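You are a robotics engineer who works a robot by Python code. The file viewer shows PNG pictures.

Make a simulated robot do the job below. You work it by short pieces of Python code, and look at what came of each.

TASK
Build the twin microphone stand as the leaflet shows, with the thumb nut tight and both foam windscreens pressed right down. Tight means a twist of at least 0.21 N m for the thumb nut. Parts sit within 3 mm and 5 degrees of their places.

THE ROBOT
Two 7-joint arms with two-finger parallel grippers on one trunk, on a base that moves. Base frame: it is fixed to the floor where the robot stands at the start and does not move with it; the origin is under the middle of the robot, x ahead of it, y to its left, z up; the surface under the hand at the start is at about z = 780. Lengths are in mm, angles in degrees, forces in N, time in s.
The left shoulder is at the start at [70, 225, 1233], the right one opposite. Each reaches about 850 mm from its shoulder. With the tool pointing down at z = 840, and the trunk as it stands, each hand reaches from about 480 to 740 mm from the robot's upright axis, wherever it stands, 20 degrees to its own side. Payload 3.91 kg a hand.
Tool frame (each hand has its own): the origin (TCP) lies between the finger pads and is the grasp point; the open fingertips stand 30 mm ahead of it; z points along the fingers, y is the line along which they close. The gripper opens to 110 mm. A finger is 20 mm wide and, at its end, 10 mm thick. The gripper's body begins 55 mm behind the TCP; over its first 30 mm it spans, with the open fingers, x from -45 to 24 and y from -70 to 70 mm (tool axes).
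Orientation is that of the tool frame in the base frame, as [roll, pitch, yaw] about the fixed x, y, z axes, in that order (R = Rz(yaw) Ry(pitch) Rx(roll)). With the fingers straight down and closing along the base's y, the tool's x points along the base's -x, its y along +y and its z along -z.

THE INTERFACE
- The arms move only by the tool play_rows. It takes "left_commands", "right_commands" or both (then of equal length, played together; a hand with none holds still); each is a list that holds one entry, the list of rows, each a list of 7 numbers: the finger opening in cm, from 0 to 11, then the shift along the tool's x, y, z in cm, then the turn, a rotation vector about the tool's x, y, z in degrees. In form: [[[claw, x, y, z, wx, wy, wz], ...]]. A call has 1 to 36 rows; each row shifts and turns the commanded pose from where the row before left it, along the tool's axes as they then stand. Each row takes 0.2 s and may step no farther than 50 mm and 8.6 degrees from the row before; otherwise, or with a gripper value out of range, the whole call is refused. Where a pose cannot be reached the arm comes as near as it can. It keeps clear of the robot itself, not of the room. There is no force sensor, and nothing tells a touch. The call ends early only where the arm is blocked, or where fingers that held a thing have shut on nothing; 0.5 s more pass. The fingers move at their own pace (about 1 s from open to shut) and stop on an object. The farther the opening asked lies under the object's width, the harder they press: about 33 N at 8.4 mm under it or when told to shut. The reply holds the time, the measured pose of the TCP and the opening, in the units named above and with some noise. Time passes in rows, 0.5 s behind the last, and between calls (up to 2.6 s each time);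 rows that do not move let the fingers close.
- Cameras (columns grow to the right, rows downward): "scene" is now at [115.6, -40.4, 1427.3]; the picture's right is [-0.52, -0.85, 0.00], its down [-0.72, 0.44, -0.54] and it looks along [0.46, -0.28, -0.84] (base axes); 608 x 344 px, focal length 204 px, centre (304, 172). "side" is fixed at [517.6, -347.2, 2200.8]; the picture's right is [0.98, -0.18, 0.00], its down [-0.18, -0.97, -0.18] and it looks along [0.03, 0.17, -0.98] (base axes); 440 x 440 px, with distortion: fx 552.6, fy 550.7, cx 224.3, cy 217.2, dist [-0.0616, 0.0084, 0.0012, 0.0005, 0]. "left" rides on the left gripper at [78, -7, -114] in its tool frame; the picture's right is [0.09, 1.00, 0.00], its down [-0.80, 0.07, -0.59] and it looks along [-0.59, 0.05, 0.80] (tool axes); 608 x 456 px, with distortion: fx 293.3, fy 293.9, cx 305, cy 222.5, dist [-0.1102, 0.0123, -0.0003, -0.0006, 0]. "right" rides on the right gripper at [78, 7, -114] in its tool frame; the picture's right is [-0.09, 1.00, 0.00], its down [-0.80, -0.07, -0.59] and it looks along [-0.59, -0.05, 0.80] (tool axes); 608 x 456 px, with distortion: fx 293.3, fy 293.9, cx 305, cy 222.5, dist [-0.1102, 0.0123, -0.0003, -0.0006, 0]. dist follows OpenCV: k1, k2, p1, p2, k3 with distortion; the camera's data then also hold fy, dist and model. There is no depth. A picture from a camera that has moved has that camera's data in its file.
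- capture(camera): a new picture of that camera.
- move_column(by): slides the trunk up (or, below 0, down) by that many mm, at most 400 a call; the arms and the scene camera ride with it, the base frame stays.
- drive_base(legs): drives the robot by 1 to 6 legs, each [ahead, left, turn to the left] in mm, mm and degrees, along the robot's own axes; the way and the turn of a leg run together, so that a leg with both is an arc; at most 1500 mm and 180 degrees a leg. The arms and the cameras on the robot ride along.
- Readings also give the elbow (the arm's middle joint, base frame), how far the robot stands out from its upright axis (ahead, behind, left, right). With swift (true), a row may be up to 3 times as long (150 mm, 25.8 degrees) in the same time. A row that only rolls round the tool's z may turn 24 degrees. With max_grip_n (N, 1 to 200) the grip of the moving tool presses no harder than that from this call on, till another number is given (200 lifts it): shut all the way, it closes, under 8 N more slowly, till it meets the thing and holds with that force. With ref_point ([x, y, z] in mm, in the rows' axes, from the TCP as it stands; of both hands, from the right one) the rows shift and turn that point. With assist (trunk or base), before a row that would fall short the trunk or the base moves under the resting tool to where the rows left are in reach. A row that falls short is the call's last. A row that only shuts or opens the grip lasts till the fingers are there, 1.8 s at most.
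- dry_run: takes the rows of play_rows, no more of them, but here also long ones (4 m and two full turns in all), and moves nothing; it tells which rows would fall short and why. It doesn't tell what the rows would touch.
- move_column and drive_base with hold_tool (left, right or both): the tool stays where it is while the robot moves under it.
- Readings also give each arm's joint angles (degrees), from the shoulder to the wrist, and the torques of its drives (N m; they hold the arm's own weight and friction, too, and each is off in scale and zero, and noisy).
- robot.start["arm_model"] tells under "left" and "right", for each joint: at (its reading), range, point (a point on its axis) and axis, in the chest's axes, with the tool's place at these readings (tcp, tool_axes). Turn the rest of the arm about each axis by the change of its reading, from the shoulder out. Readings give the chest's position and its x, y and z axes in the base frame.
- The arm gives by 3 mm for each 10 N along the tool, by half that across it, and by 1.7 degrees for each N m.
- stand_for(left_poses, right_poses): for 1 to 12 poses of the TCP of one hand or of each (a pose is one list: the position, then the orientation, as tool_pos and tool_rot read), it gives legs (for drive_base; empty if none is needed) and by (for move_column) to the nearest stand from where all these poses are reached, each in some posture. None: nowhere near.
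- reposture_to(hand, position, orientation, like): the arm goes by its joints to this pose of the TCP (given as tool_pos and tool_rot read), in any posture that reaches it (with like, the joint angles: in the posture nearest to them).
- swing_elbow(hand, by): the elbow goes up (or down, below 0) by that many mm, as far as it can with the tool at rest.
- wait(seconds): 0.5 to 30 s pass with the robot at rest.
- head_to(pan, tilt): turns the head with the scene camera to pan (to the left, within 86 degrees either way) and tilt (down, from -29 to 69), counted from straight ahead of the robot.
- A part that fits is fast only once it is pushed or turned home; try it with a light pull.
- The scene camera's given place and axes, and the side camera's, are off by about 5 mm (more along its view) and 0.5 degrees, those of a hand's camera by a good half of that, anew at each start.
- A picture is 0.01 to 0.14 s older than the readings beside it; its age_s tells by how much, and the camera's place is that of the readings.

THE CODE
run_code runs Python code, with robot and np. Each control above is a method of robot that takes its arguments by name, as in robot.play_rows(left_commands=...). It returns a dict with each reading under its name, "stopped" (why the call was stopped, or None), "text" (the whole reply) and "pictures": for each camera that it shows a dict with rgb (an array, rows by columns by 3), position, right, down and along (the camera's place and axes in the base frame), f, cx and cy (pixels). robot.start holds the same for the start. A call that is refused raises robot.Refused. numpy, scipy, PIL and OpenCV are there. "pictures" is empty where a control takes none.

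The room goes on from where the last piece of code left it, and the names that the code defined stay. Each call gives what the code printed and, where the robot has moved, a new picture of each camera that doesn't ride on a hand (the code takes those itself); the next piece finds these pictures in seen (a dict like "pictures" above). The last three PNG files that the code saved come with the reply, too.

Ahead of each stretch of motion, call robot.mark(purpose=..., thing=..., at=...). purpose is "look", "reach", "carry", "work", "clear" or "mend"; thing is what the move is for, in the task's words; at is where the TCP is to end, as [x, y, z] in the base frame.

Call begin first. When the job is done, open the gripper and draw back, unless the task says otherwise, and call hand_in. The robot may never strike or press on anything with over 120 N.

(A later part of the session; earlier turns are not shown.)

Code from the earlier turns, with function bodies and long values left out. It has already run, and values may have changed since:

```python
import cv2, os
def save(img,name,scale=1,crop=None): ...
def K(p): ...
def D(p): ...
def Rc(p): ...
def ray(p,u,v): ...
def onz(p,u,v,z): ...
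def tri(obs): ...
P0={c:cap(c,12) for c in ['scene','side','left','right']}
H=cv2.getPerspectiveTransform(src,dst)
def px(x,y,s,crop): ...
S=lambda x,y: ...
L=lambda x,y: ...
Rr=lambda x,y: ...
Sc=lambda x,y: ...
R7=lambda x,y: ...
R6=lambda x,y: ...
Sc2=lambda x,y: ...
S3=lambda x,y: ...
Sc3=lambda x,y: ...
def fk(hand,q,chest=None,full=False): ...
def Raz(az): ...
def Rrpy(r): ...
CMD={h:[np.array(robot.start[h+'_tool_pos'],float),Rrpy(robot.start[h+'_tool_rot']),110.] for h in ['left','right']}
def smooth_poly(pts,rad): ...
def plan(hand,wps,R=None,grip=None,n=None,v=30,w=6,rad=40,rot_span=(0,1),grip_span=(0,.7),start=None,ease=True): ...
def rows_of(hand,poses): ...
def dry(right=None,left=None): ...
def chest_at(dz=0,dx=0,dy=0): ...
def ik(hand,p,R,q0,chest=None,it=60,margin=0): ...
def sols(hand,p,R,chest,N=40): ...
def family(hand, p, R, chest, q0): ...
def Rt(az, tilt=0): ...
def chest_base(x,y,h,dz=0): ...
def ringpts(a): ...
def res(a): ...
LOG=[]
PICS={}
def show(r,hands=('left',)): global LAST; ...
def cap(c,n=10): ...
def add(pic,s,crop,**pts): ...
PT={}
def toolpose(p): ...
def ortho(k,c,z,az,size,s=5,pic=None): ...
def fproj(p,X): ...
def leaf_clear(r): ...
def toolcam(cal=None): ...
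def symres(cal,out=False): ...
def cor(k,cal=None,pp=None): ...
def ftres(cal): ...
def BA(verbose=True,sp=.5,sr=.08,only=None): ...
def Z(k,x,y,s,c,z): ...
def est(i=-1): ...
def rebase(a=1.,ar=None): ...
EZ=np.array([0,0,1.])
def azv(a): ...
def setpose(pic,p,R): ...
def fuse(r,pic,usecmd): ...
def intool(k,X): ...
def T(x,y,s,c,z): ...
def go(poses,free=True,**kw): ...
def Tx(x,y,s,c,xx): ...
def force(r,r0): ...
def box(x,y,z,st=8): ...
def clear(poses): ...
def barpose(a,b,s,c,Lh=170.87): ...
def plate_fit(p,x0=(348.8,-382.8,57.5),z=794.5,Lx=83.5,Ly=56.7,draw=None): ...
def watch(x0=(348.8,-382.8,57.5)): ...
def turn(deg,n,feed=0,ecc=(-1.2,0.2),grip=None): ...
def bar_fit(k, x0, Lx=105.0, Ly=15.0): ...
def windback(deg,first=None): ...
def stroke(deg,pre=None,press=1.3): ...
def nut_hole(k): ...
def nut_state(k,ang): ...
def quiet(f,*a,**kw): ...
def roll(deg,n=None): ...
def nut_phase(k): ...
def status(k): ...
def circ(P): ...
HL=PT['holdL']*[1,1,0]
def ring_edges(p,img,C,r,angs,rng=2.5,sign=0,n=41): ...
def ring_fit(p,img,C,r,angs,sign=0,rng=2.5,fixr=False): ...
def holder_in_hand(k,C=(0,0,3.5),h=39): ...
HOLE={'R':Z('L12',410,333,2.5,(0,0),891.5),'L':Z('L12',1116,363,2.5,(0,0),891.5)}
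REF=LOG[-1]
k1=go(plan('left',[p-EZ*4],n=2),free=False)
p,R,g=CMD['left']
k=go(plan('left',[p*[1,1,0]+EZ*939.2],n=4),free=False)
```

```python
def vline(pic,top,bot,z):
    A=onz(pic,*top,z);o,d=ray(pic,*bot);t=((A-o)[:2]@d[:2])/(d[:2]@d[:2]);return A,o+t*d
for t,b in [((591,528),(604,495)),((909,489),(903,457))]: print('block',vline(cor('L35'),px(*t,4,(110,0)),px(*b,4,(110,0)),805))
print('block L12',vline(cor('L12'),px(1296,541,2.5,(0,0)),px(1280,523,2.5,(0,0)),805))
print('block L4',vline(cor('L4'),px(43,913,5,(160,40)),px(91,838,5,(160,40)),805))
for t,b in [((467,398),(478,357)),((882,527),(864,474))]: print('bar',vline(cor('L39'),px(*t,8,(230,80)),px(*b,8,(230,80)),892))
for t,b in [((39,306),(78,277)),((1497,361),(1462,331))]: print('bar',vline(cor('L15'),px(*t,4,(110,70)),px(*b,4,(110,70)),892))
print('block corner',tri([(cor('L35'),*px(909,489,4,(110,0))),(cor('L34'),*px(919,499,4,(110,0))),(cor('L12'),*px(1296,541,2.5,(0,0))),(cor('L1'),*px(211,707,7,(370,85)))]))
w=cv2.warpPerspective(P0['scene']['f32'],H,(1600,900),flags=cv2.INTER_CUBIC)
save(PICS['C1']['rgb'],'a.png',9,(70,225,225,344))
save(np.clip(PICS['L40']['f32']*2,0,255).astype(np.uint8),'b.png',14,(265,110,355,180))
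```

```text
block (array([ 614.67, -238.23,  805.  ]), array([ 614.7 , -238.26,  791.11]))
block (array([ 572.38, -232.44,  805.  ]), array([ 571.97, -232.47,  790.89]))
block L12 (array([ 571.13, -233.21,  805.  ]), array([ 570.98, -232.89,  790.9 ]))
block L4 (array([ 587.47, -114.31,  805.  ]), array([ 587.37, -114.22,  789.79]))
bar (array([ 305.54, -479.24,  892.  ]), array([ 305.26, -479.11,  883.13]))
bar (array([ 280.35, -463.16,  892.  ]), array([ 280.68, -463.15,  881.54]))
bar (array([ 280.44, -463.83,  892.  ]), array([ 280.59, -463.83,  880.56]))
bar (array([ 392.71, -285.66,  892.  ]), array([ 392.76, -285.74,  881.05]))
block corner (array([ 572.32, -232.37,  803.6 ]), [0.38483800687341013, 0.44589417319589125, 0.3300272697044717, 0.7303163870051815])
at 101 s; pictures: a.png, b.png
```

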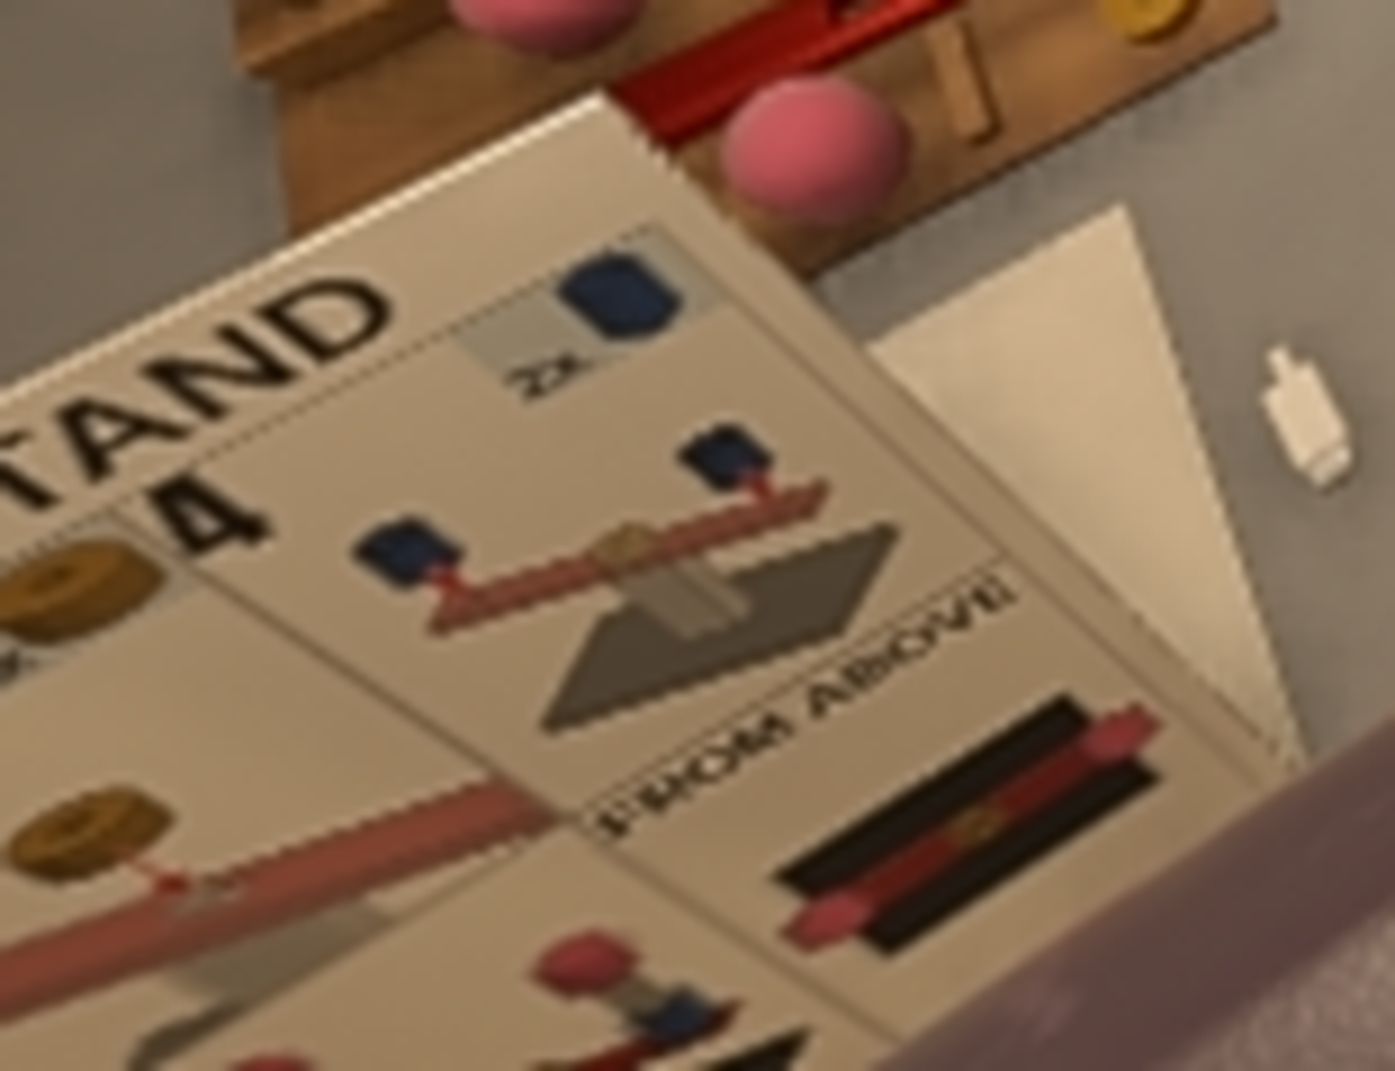

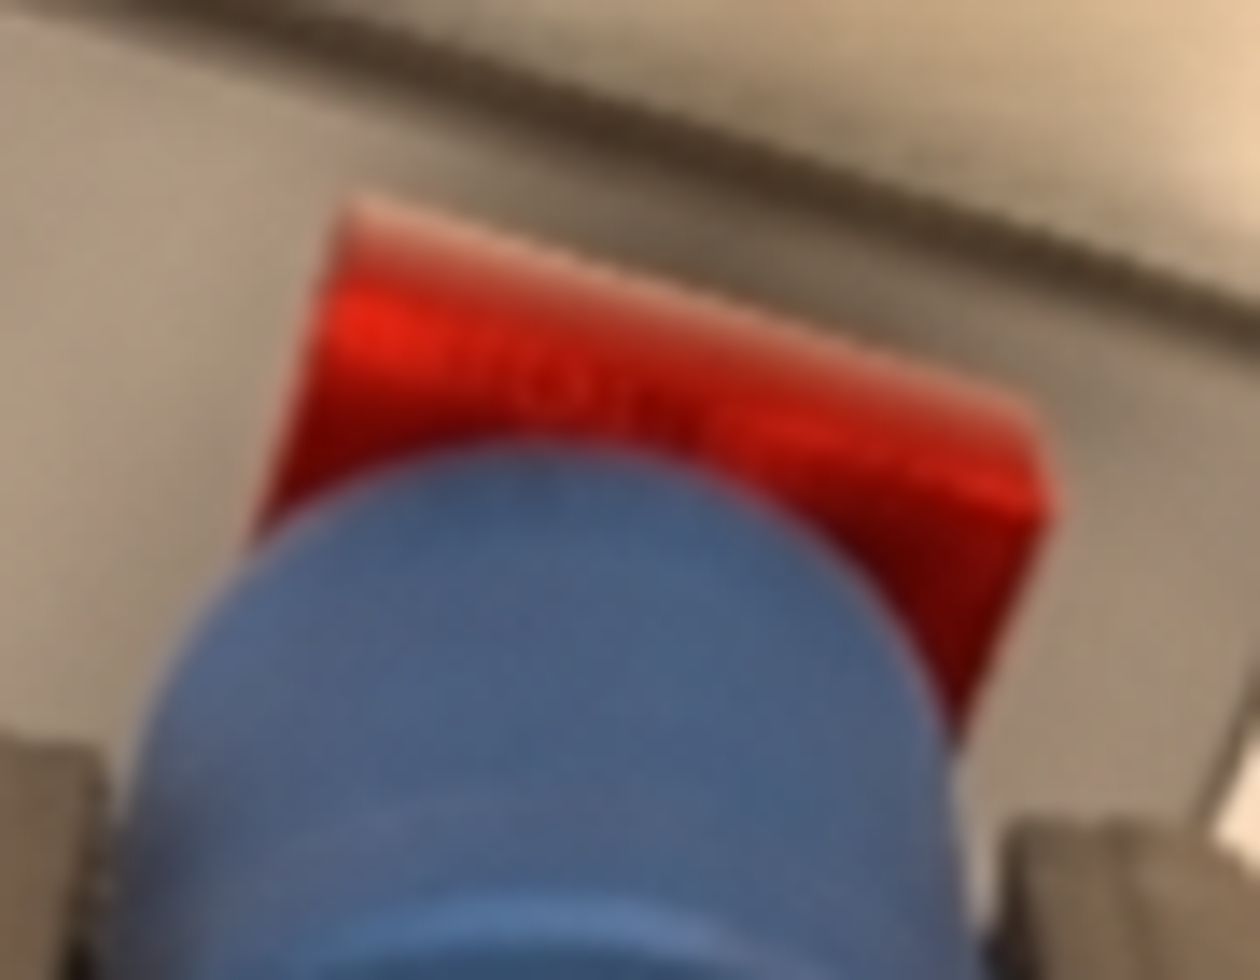

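```python
p,R,g=CMD['left'];q=p*[1,1,0]+EZ*934.5
k=go(plan('left',[q],n=2),free=False)
robot.mark(purpose='clear',thing='first blue microphone holder',at=[303,-454,935])
k=go([[q,R,56]]);KH1=k
save(PICS[k]['rgb'],'b.png',8,(230,80,390,245))
robot.mark(purpose='reach',thing='second blue microphone holder',at=[606,-142,848])
OFF=np.array([-.8,1.6,0])
ps=plan('left',[q+EZ*14],n=2,ease=False)
ps+=plan('left',[q*[1,1,0]+EZ*990,HL+OFF+EZ*950,HL+OFF+EZ*848],Raz(258),grip=56,rad=[30,60],rot_span=(.1,.85),v=31,start=ps[-1]);print(clear(ps))
k=go(ps);a,b,c=holder_in_hand(k)
save(PICS[k]['rgb'],'a.png',4,(110,0,510,270))
```

```text
t 101.6 stopped: None
left [302.6, -455.4, 935.2] [-179.8, 0.1, -109.9] grip 32.4 | cmd [ 303.54 -452.59  934.5 ] 
  q [103.3, -12.7, -107.8, 88.7, -69.6, 13.0, -90.4] tau [11.69, 0.71, 7.12, -1.29, 0.4, 0.31, -0.06] elbow [330.8, -180.8, 1289.3] chest [-32.2, -274.9, 1232.4]
  L42 tool by cam [ 303.66 -453.55  935.15] dev [ 0.12 -0.96  0.65] rot dev (base) [ 0.12 -0.23  0.07] leaflet 241
  mean dev [-0.41 -1.89  0.67] [ 0.08 -0.23  0.08]
t 102.6 stopped: None
left [303.6, -454.9, 934.3] [-179.9, 0.2, -109.9] grip 56.2 | cmd [ 303.54 -452.59  934.5 ] 
  q [103.1, -12.8, -107.9, 88.7, -69.5, 13.0, -90.4] tau [13.54, 2.23, 8.04, -1.39, 0.03, 0.07, -0.04] elbow [332.7, -180.8, 1290.9] chest [-32.2, -275.1, 1232.3]
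  L43 tool by cam [ 302.54 -454.7   933.86] dev [-1.01 -2.11 -0.64] rot dev (base) [ 0.24 -0.12  0.14] leaflet 240
  mean dev [-0.47 -2.21 -0.42] [ 0.2  -0.14  0.12]
(83, 12, 'wall', 37, 'rows', 25)
t 107.9 stopped: None
left [605.6, -141.2, 846.3] [-179.8, 0.1, -102.0] grip 56.2 | cmd [ 605.   -140.18  848.  ] 
  q [92.6, 18.1, -128.4, 54.4, -59.0, 22.6, -142.3] tau [20.06, -0.69, 5.49, -2.71, 0.13, 0.04, -0.04] elbow [361.3, -17.8, 1237.9] chest [-30.9, -273.8, 1233.8]
  L44 tool by cam [ 604.61 -139.23  846.79] dev [-0.39  0.96 -1.21] rot dev (base) [ 0.12 -0.15 -0.01] leaflet 163
  mean dev [ 0.11 -0.03 -1.46] [ 0.09 -0.18 -0.01]
L44 inner [ 0.08 -0.49  3.5  12.56  0.04] outer far [ 0.5  -0.74  3.5  16.9   0.34] foot [ 0.58 -0.6  42.5  16.9   0.02]
at 108 s; pictures: scene, side, b.png, a.png
```

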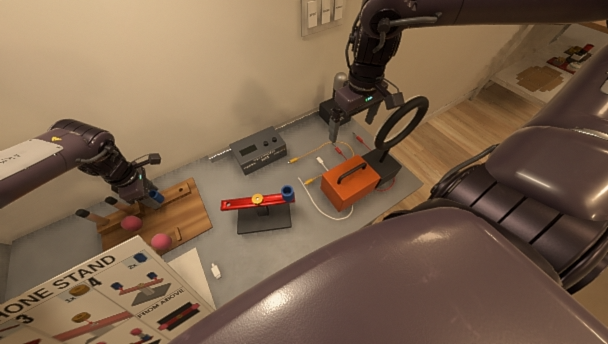

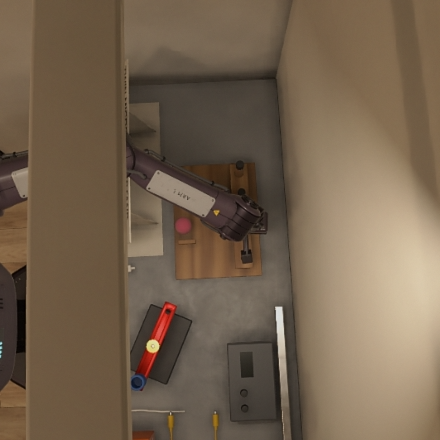

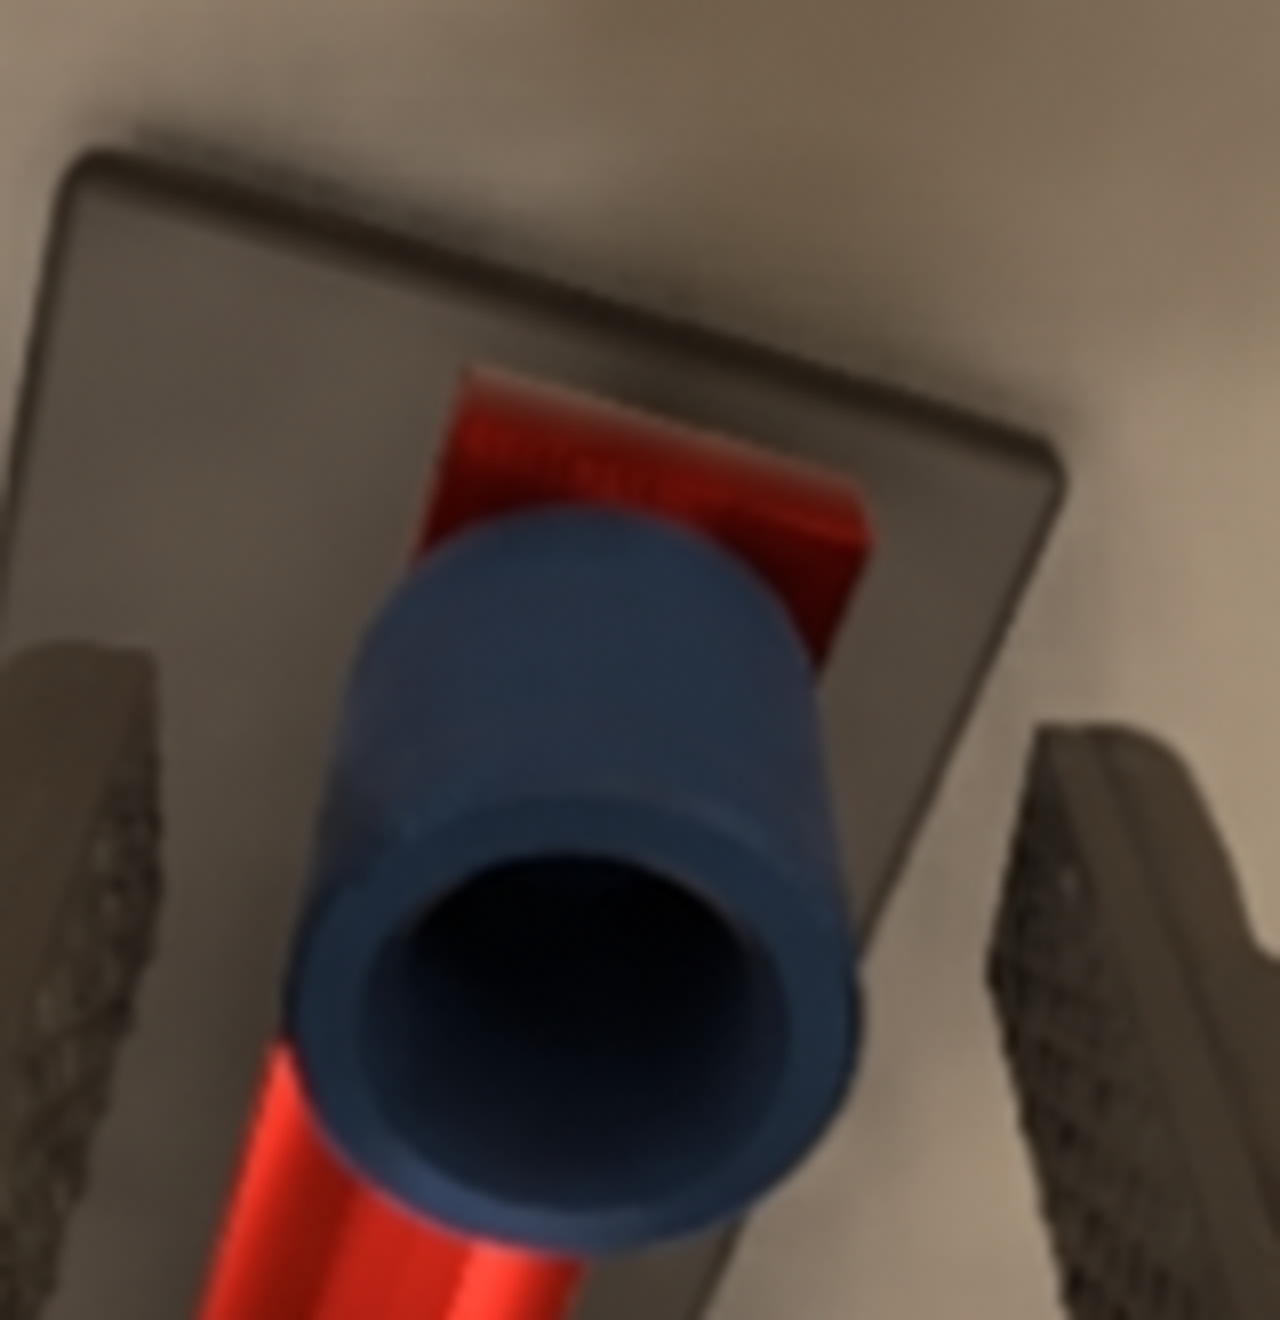

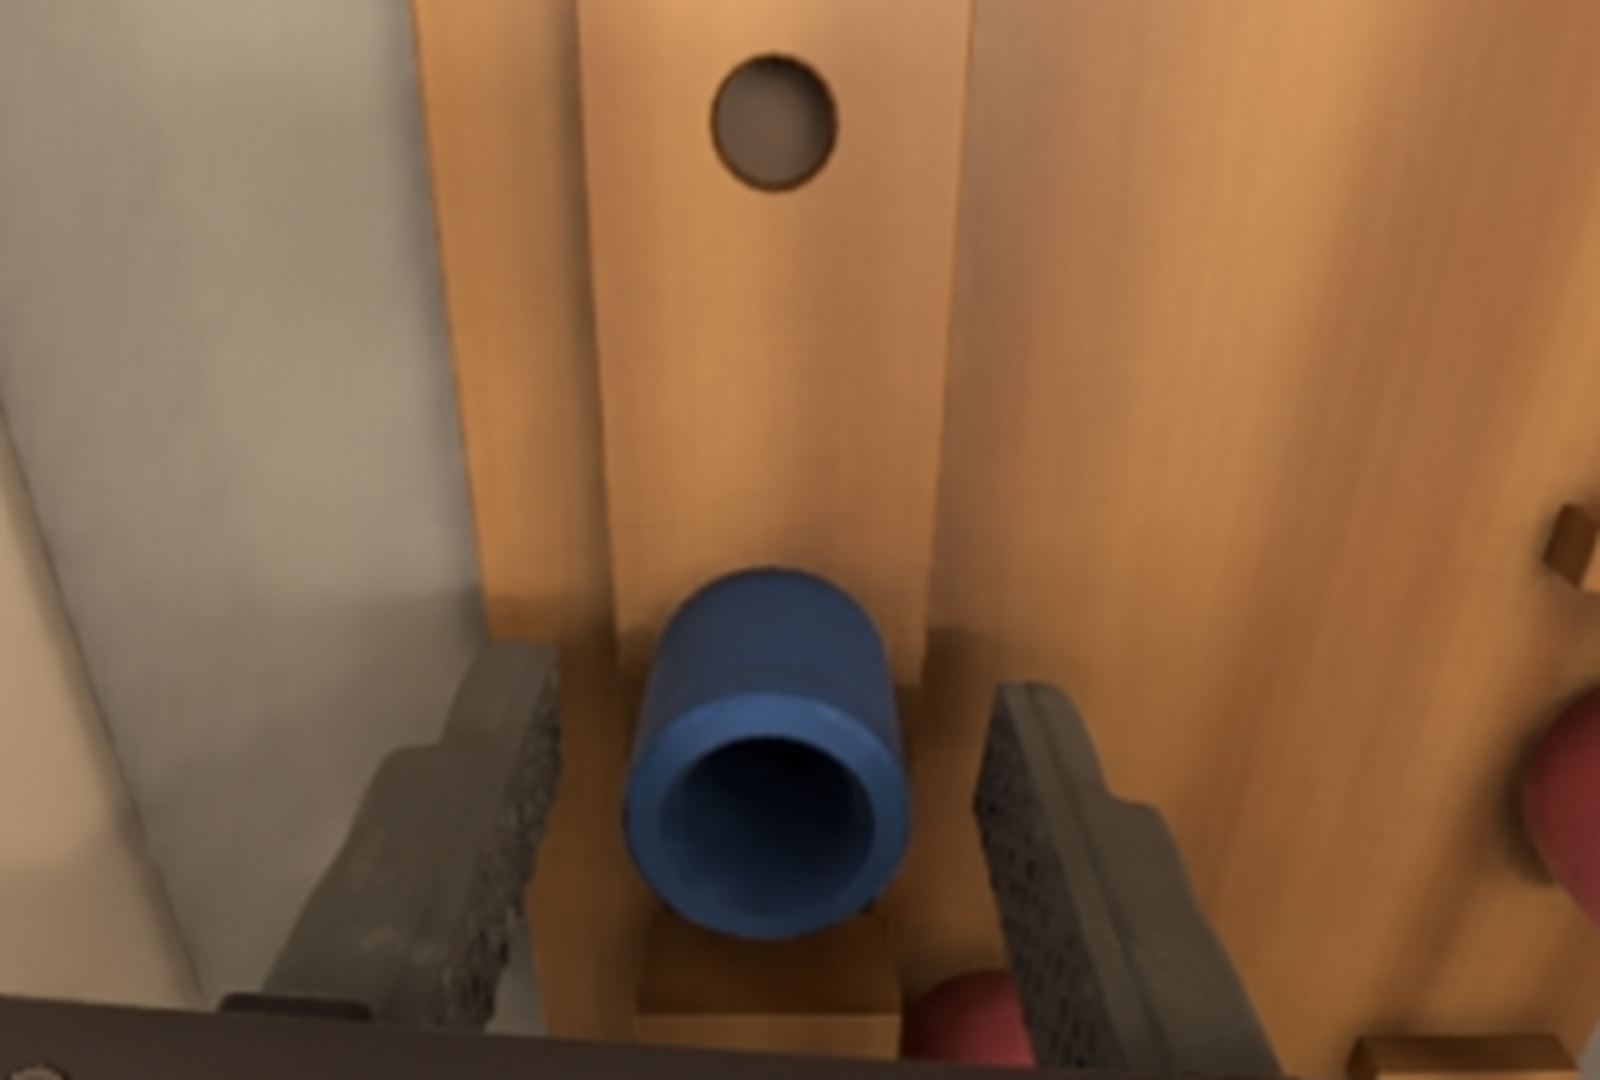

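```python
p,R,g=CMD['left']
k=go([[p,R,0]],free=False);holder_in_hand(k)
robot.mark(purpose='carry',thing='second blue microphone holder',at=[395,-310,935])
w=HOLE['L']*[1,1,0]-19*azv(258)+EZ*956+[0,1,0]
ps=plan('left',[p+EZ*20],n=3,ease=False)
ps+=plan('left',[p*[1,1,0]+EZ*968,w+EZ*8+[25,20,0],w],rad=[80,25],v=30,start=ps[-1]);print(clear(ps));assert clear(ps)[0]>35
k=go(ps);REF=LOG[-1];holder_in_hand(k)
zt=intool(k,HOLE['L'])[2];print(intool(k,HOLE['L']));g=PICS[k]['f32']
h=ring_fit(toolcam(),g[...,0]-g[...,1],(19,0,zt),6.6,np.arange(-110,111,6),+1,2.5,True);print(h)
save(PICS[k]['rgb'],'a.png',4,(110,0,510,270))
```

```text
t 109.1 stopped: None
left [605.6, -142.3, 847.3] [179.9, 0.2, -102.1] grip 32.7 | cmd [ 605.   -140.18  848.  ] 
  q [92.6, 17.8, -128.5, 54.1, -59.2, 22.8, -142.3] tau [19.27, -0.79, 5.34, -2.65, 0.11, 0.14, -0.03] elbow [359.5, -23.2, 1234.9] chest [-31.1, -273.8, 1233.9]
  L45 tool by cam [ 605.68 -142.7   847.49] dev [ 0.68 -2.52 -0.51] rot dev (base) [ 0.34 -0.2  -0.06] leaflet 163
  mean dev [ 0.64 -2.32 -0.6 ] [ 0.28 -0.07 -0.08]
L45 inner [ 0.45  0.15  3.5  12.39  0.16] outer far [ 1.21 -0.04  3.5  16.9   0.13] foot [ 0.8   0.07 42.5  16.9   0.04]
(47, 13, 'wall', 37, 'rows', 17)
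t 112.9 stopped: None
left [398.9, -293.3, 956.0] [179.9, 0.2, -102.1] grip 32.7 | cmd [ 398.8  -290.55  956.  ] 
  q [106.2, 18.3, -110.8, 103.6, -71.5, 11.1, -99.9] tau [15.02, 0.55, 8.36, -1.67, 0.08, 0.04, -0.11] elbow [352.6, -19.9, 1310.4] chest [-32.6, -273.5, 1230.5]
  L46 tool by cam [ 398.47 -292.9   955.16] dev [-0.33 -2.35 -0.84] rot dev (base) [ 0.33 -0.07  0.05] leaflet 136
  mean dev [-0.11 -2.55 -0.42] [ 0.27 -0.01 -0.02]
L46 inner [ 1.8  -0.13  3.5  11.12  0.19] outer far [ 1.33  0.02  3.5  16.9   0.04] foot [ 0.65  0.17 42.5  16.9   0.08]
[18.5   0.03 64.16]
[18.84  0.94 64.16  6.6   0.09]
at 113 s; pictures: scene, side, a.png
```

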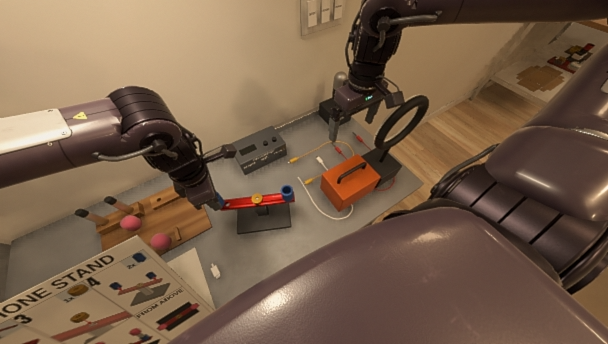

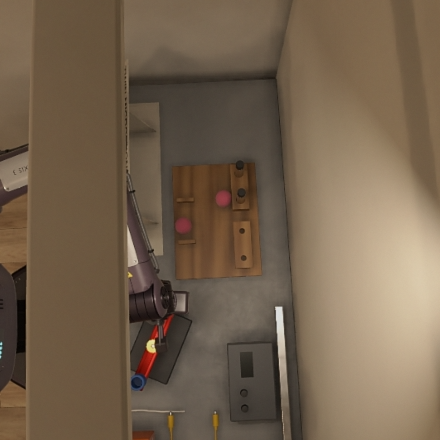

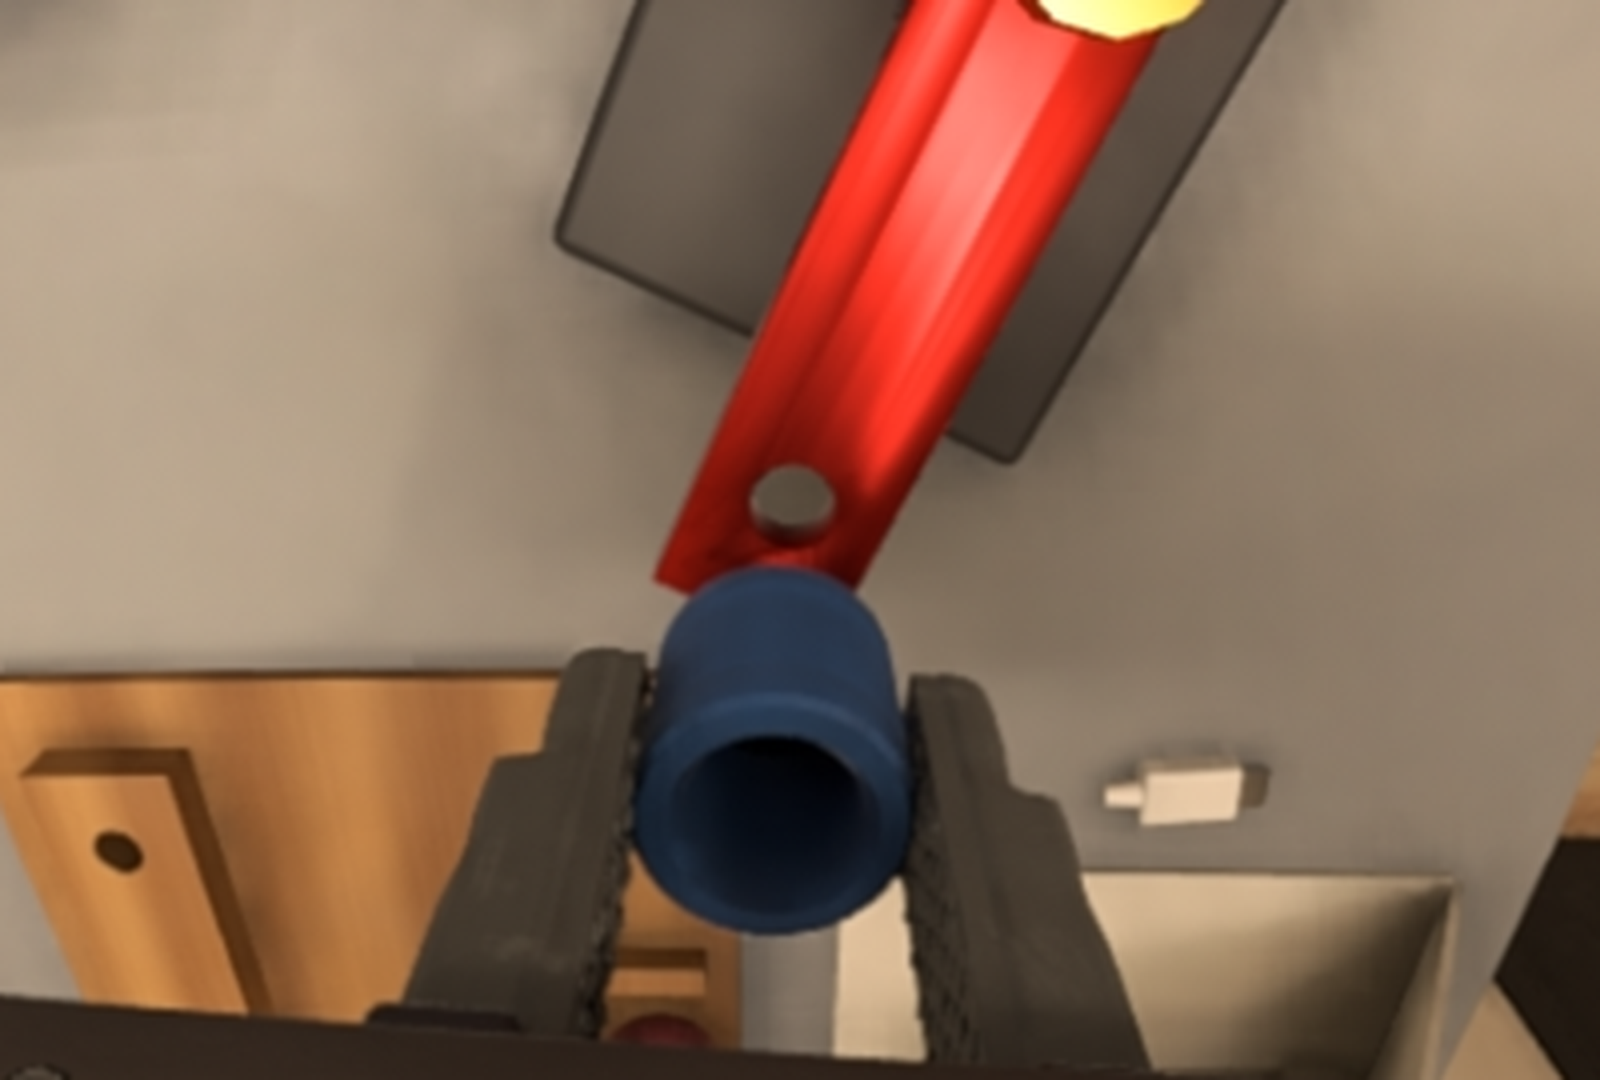

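```python
p,R,g=CMD['left'];d=[h[0]-.4,h[1]-.1]
ps=plan('left',[p+R@[d[0],d[1],2],p+R@[d[0],d[1],7]],n=4,rad=6);ps+=plan('left',[p+R@[d[0],d[1],15]],n=3,start=ps[-1],ease=False)
k=go(ps,free=False);F=force(LOG[-1],REF);print(F);REF=LOG[-1]
if F[1]>-5 and (PICS[k]['meas'][0]-CMD['left'][0])[2]<1:
    robot.mark(purpose='work',thing='second blue microphone holder',at=[395,-310,935])
    k=go(plan('left',[CMD['left'][0]*[1,1,0]+EZ*930],n=4),free=False);print(force(LOG[-1],REF))
holder_in_hand(k)
save(PICS[k]['rgb'],'a.png',4,(110,0,510,270))
```

```text
t 114.8 stopped: None
left [394.7, -309.6, 940.7] [-180.0, 0.1, -102.1] grip 32.7 | cmd [ 394.15 -308.41  941.  ] 
  q [104.1, 15.1, -111.1, 101.6, -70.5, 9.6, -98.6] tau [15.37, 0.41, 7.8, -0.34, -0.14, 0.36, -0.03] elbow [356.1, -36.9, 1294.7] chest [-32.2, -273.7, 1230.5]
  L47 tool by cam [ 393.48 -309.52  940.08] dev [-0.67 -1.11 -0.92] rot dev (base) [ 0.27 -0.06  0.03] leaflet 151
  mean dev [-0.06 -1.15 -0.61] [ 0.18 -0.04 -0.03]
(array([-2.85,  2.42,  2.36]), np.float64(-0.5631181197085087))
t 115.7 stopped: None
left [394.1, -310.8, 935.5] [179.9, 0.1, -102.2] grip 32.7 | cmd [ 394.15 -308.41  930.  ] 
  q [103.4, 14.8, -111.5, 100.8, -70.0, 9.2, -99.1] tau [11.07, -0.55, 4.31, -1.17, 0.4, -0.38, -0.08] elbow [355.9, -39.4, 1293.0] chest [-33.1, -273.3, 1232.4]
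  L48 tool by cam [ 393.03 -310.42  935.16] dev [-1.11 -2.01  5.16] rot dev (base) [ 0.33 -0.09 -0.04] leaflet 152
  mean dev [-0.58 -2.2   5.33] [ 0.22 -0.01 -0.12]
(array([  4.04,  -3.23, -15.84]), np.float64(-11.7565247640401))
L48 inner [ 1.54 -0.24  3.5  11.38  0.17] outer far [ 1.32  0.03  3.5  16.9   0.04] foot [ 2.7   0.94 42.5  16.9   0.19]
at 116 s; pictures: scene, side, a.png
```

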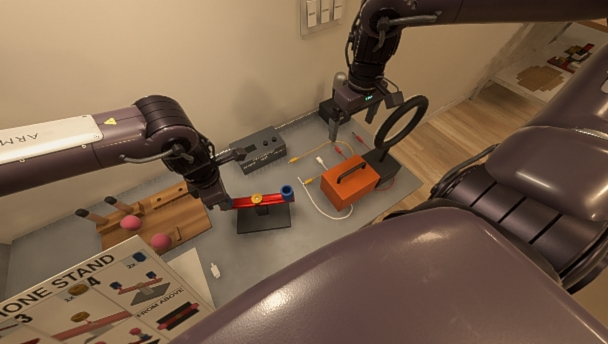

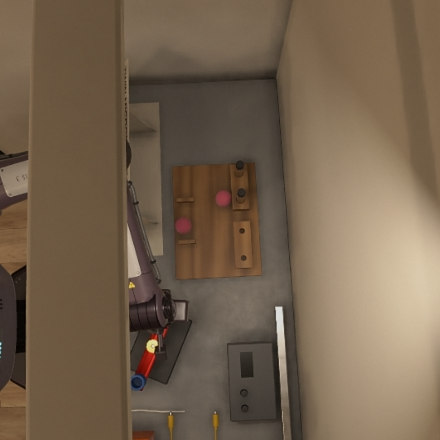

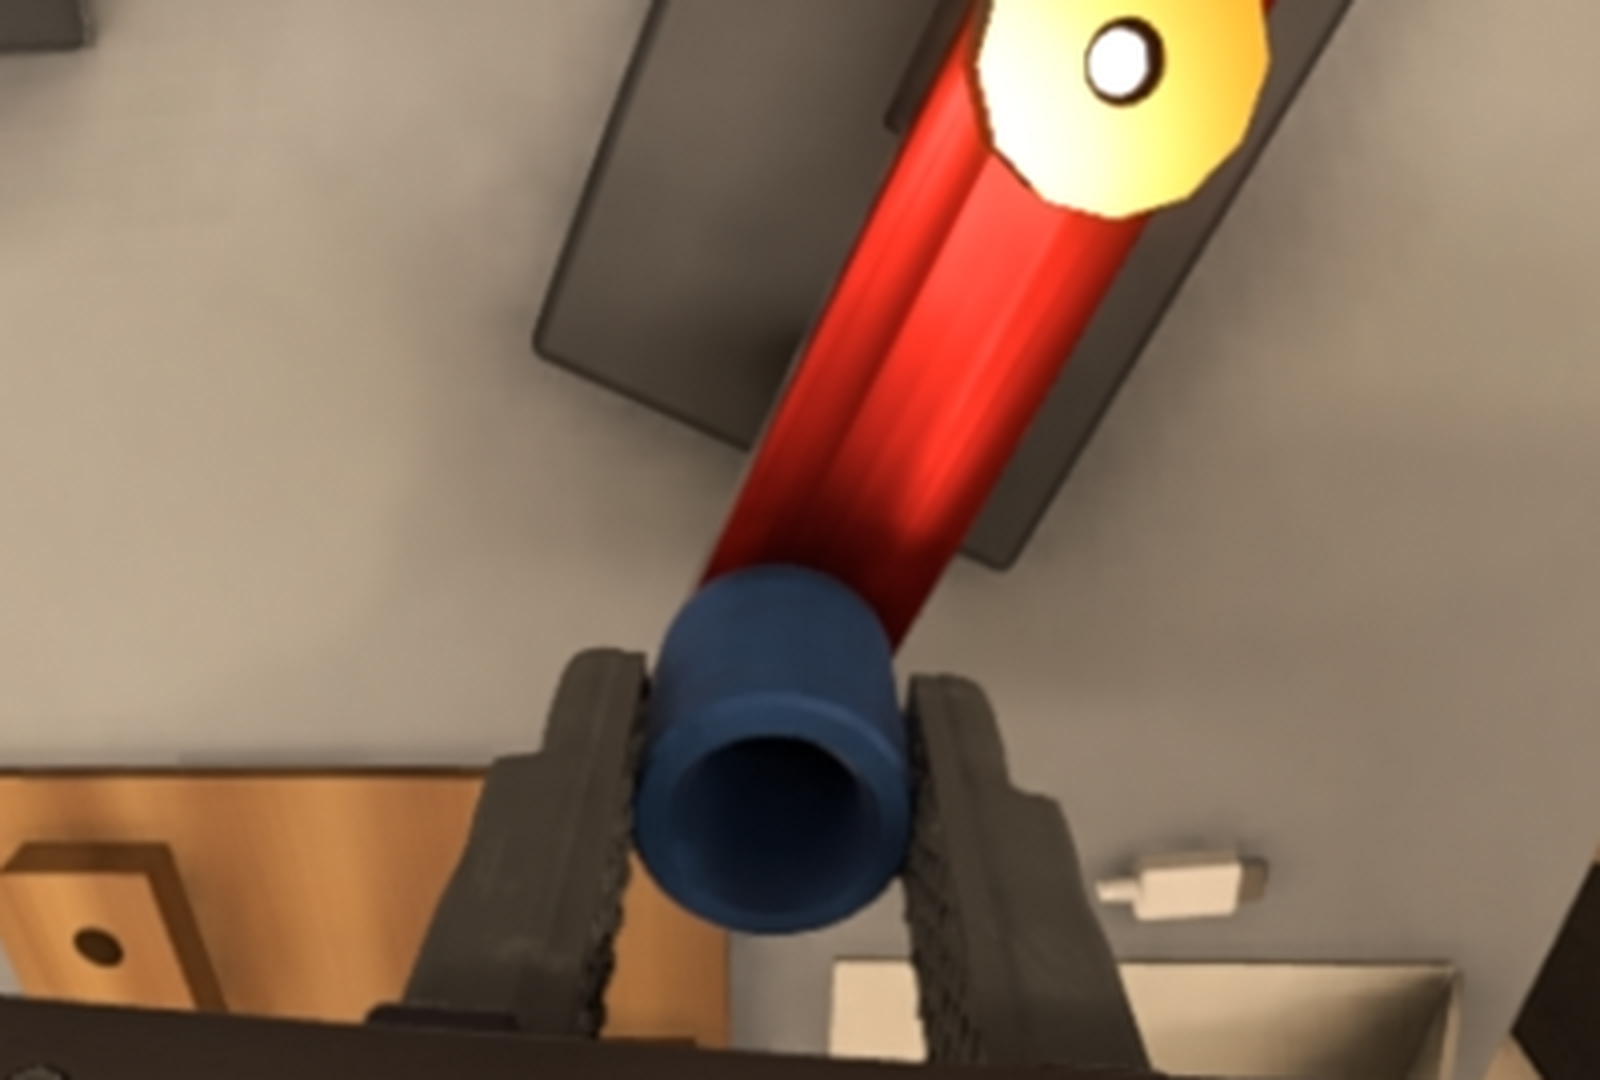

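```python
robot.mark(purpose='clear',thing='second blue microphone holder',at=[395,-310,935])
p,R,g=CMD['left'];q=p*[1,1,0]+EZ*935
k=go([[q,R,0],[q,R,50]]);KH2=k;holder_in_hand(k)
MRr=PT['micR']*[1,1,0];ML=PT['micL']*[1,1,0];OFF=np.array([-.5,1.6,0])
robot.mark(purpose='reach',thing='first microphone',at=[616,-62,885])
ps=plan('left',[q+EZ*14],n=2,ease=False)
ps+=plan('left',[q*[1,1,0]+EZ*985,MRr+OFF+EZ*975+[-25,-70,0],MRr+OFF+EZ*960,MRr+OFF+EZ*886],Raz(264),grip=50,rad=[30,50,30],rot_span=(.1,.85),v=29,start=ps[-1]);print(clear(ps));assert clear(ps)[0]>35
k=go(ps)
save(PICS[k]['rgb'],'a.png',4,(110,0,510,270))
```

```text
t 116.6 stopped: None
left [394.5, -310.1, 934.5] [179.8, 0.1, -102.2] grip 49.7 | cmd [ 394.15 -308.41  935.  ] 
  q [103.4, 15.0, -111.6, 101.2, -70.0, 9.1, -98.9] tau [15.37, -0.22, 8.27, -0.73, 0.0, 0.07, -0.02] elbow [357.4, -36.3, 1292.3] chest [-31.2, -274.4, 1232.8]
  L49 tool by cam [ 395.6  -309.8   933.72] dev [ 1.45 -1.39 -1.28] rot dev (base) [ 0.23 -0.03 -0.02] leaflet 151
  mean dev [ 0.9  -1.54 -0.89] [ 0.19  0.07 -0.11]
L49 inner [ 0.15  0.44  3.5  12.76  0.1 ] outer far [ 0.9   0.29  3.5  16.9   0.05] foot [ 3.53  0.48 42.5  16.9   0.13]
(53, 6, 'wall', 39, 'rows', 21)
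t 121.2 stopped: None
left [618.2, -60.8, 885.7] [-179.9, 0.4, -96.0] grip 49.7 | cmd [615.74 -60.69 886.  ] 
  q [99.0, 26.2, -132.4, 57.2, -60.2, 26.5, -143.0] tau [19.86, -1.04, 5.73, -3.07, 0.06, -0.02, -0.01] elbow [350.3, 23.2, 1262.9] chest [-30.9, -272.6, 1232.9]
  L50 tool by cam [617.23 -61.08 886.54] dev [ 1.49 -0.39  0.54] rot dev (base) [ 0.47 -0.13 -0.01] leaflet 187
  mean dev [ 1.97 -0.25  0.12] [ 0.43 -0.14 -0.  ]
at 121 s; pictures: scene, side, a.png
```

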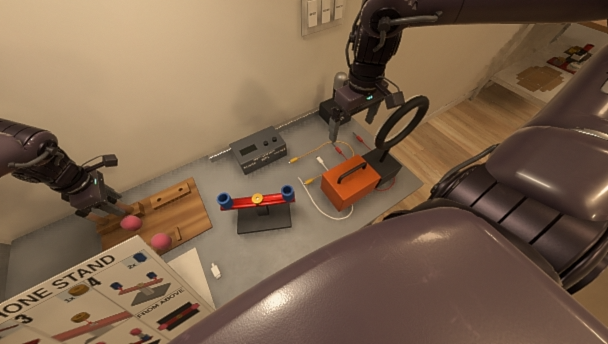

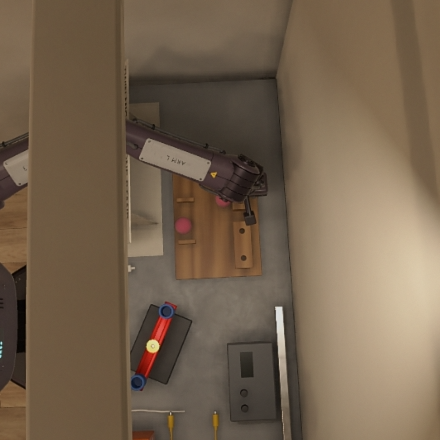

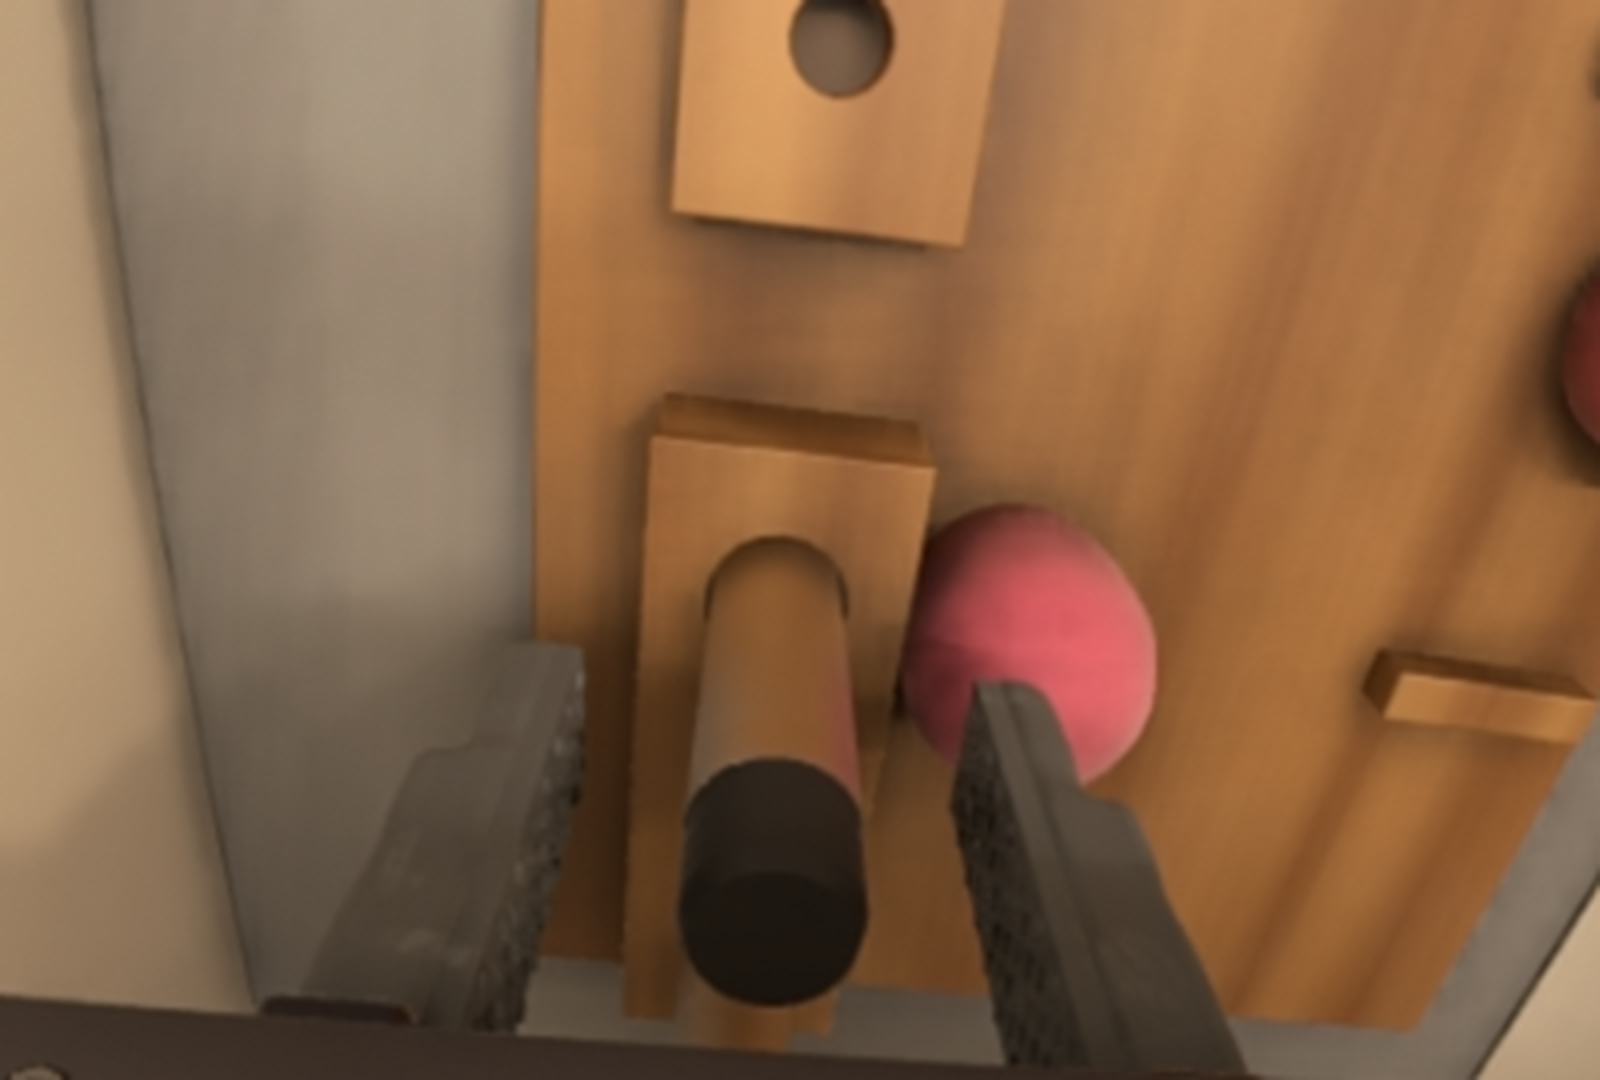

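```python
def mic_in_hand(k,C=(0,0,-16.5)):
    g=PICS[k]['f32'];tc=toolcam();gr=g.mean(2)
    a=ring_fit(tc,gr,C,10.2,np.arange(100,261,5),+1,3);b=ring_fit(tc,gr,np.array([a[0],a[1],C[2]+22]),a[3],np.arange(-70,71,5),+1,3,True)
    print(k,'top',a,'head foot',b);return a,b
a,b=mic_in_hand(k,(0,1,-16.5))
print('rack',vline(cor(k),px(936,466,4,(110,0)),px(917,422,4,(110,0)),820),vline(cor('L2'),px(794,1233,5.5,(50,0)),px(848,1128,5.5,(50,0)),820))
print(tri([(cor(k),*px(936,466,4,(110,0))),(cor('L2'),*px(794,1233,5.5,(50,0))),(cor('L1'),*px(771,781,7,(370,85)))]))
print('rack hole',circ([T(x,y,4,(110,0),66) for x,y in [(704,610),(712,573),(742,545),(779,534),(822,552),(845,585),(849,612)]]))
print('top front',T(775,871,4,(110,0),-16.5),'back',T(772,1006,4,(110,0),-16.5))
```

```text
L50 top [ -0.55   0.27 -16.5    9.05   0.03] head foot [-0.02  0.48  5.5   9.05  0.22]
rack (array([592.4 , -84.75, 820.  ]), array([592.84, -84.58, 794.15])) (array([589.46, -86.51, 820.  ]), array([589.3 , -86.4 , 794.68]))
(array([592.02, -83.82, 815.04]), [0.559823885462231, 0.7385768714090639, 1.2917787794879585])
rack hole (array([1.98, 0.07]), np.float64(11.638093373728257))
top front [  8.47  -0.15 -16.5 ] back [ -9.51   1.04 -16.5 ]
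at 121 s; pictures: none, as the robot has not moved
```

```python
p,R,g=CMD['left']
k=go([[p,R,0]],free=False);mic_in_hand(k);KM0=k
robot.mark(purpose='carry',thing='first microphone',at=[303,-454,993])
w=HOLE['R']*[1,1,0]-22*azv(250)+EZ*1038+[0,1.6,0]
ps=plan('left',[p+EZ*34],n=4,ease=False)
ps+=plan('left',[p*[1,1,0]+EZ*1055,w+EZ*14+[30,25,0],w],Raz(250),rad=[100,25],v=31,start=ps[-1]);print(clear(ps));assert clear(ps)[0]>35
k=go(ps);REF=LOG[-1];mic_in_hand(k)
save(PICS[k]['rgb'],'a.png',7,(220,70,400,260))
PICS['Rw']=cap('right');save(PICS['Rw']['rgb'],'c.png',7,(440,10,608,160))
```

```text
t 122.3 stopped: None
left [617.9, -60.7, 885.2] [-179.7, 0.0, -96.0] grip 20.1 | cmd [615.74 -60.69 886.  ] 
  q [99.0, 26.6, -132.2, 57.7, -59.9, 26.0, -142.9] tau [19.52, -1.67, 5.55, -3.19, 0.03, 0.0, -0.08] elbow [353.2, 27.5, 1262.1] chest [-31.0, -272.6, 1232.9]
  L51 tool by cam [616.11 -61.17 885.31] dev [ 0.37 -0.48 -0.69] rot dev (base) [ 0.22 -0.34  0.02] leaflet 186
  mean dev [ 1.26 -0.25 -0.75] [ 0.09 -0.32  0.01]
L51 top [ -0.29   0.13 -16.5    9.29   0.06] head foot [-0.1   0.27  5.5   9.29  0.1 ]
(84, 17, 'wall', 39, 'rows', 28)
t 128.5 stopped: None
left [310.9, -432.1, 1037.0] [-179.9, 0.0, -109.9] grip 20.1 | cmd [ 310.45 -431.89 1038.  ] 
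  q [119.2, -6.3, -103.3, 96.1, -70.1, 26.8, -88.3] tau [12.84, 4.67, 7.69, -3.27, 0.13, 0.11, -0.05] elbow [314.9, -148.3, 1372.5] chest [-32.3, -275.2, 1232.6]
  L52 tool by cam [ 311.13 -432.94 1035.35] dev [ 0.68 -1.05 -2.65] rot dev (base) [ 0.07 -0.17  0.14] leaflet 272
  mean dev [ 0.56 -0.63 -1.83] [ 0.02 -0.13  0.12]
L52 top [ -0.46   0.18 -16.5    9.06   0.03] head foot [0.17 0.41 5.5  9.06 0.21]
at 128 s; pictures: scene, side, a.png, c.png
```

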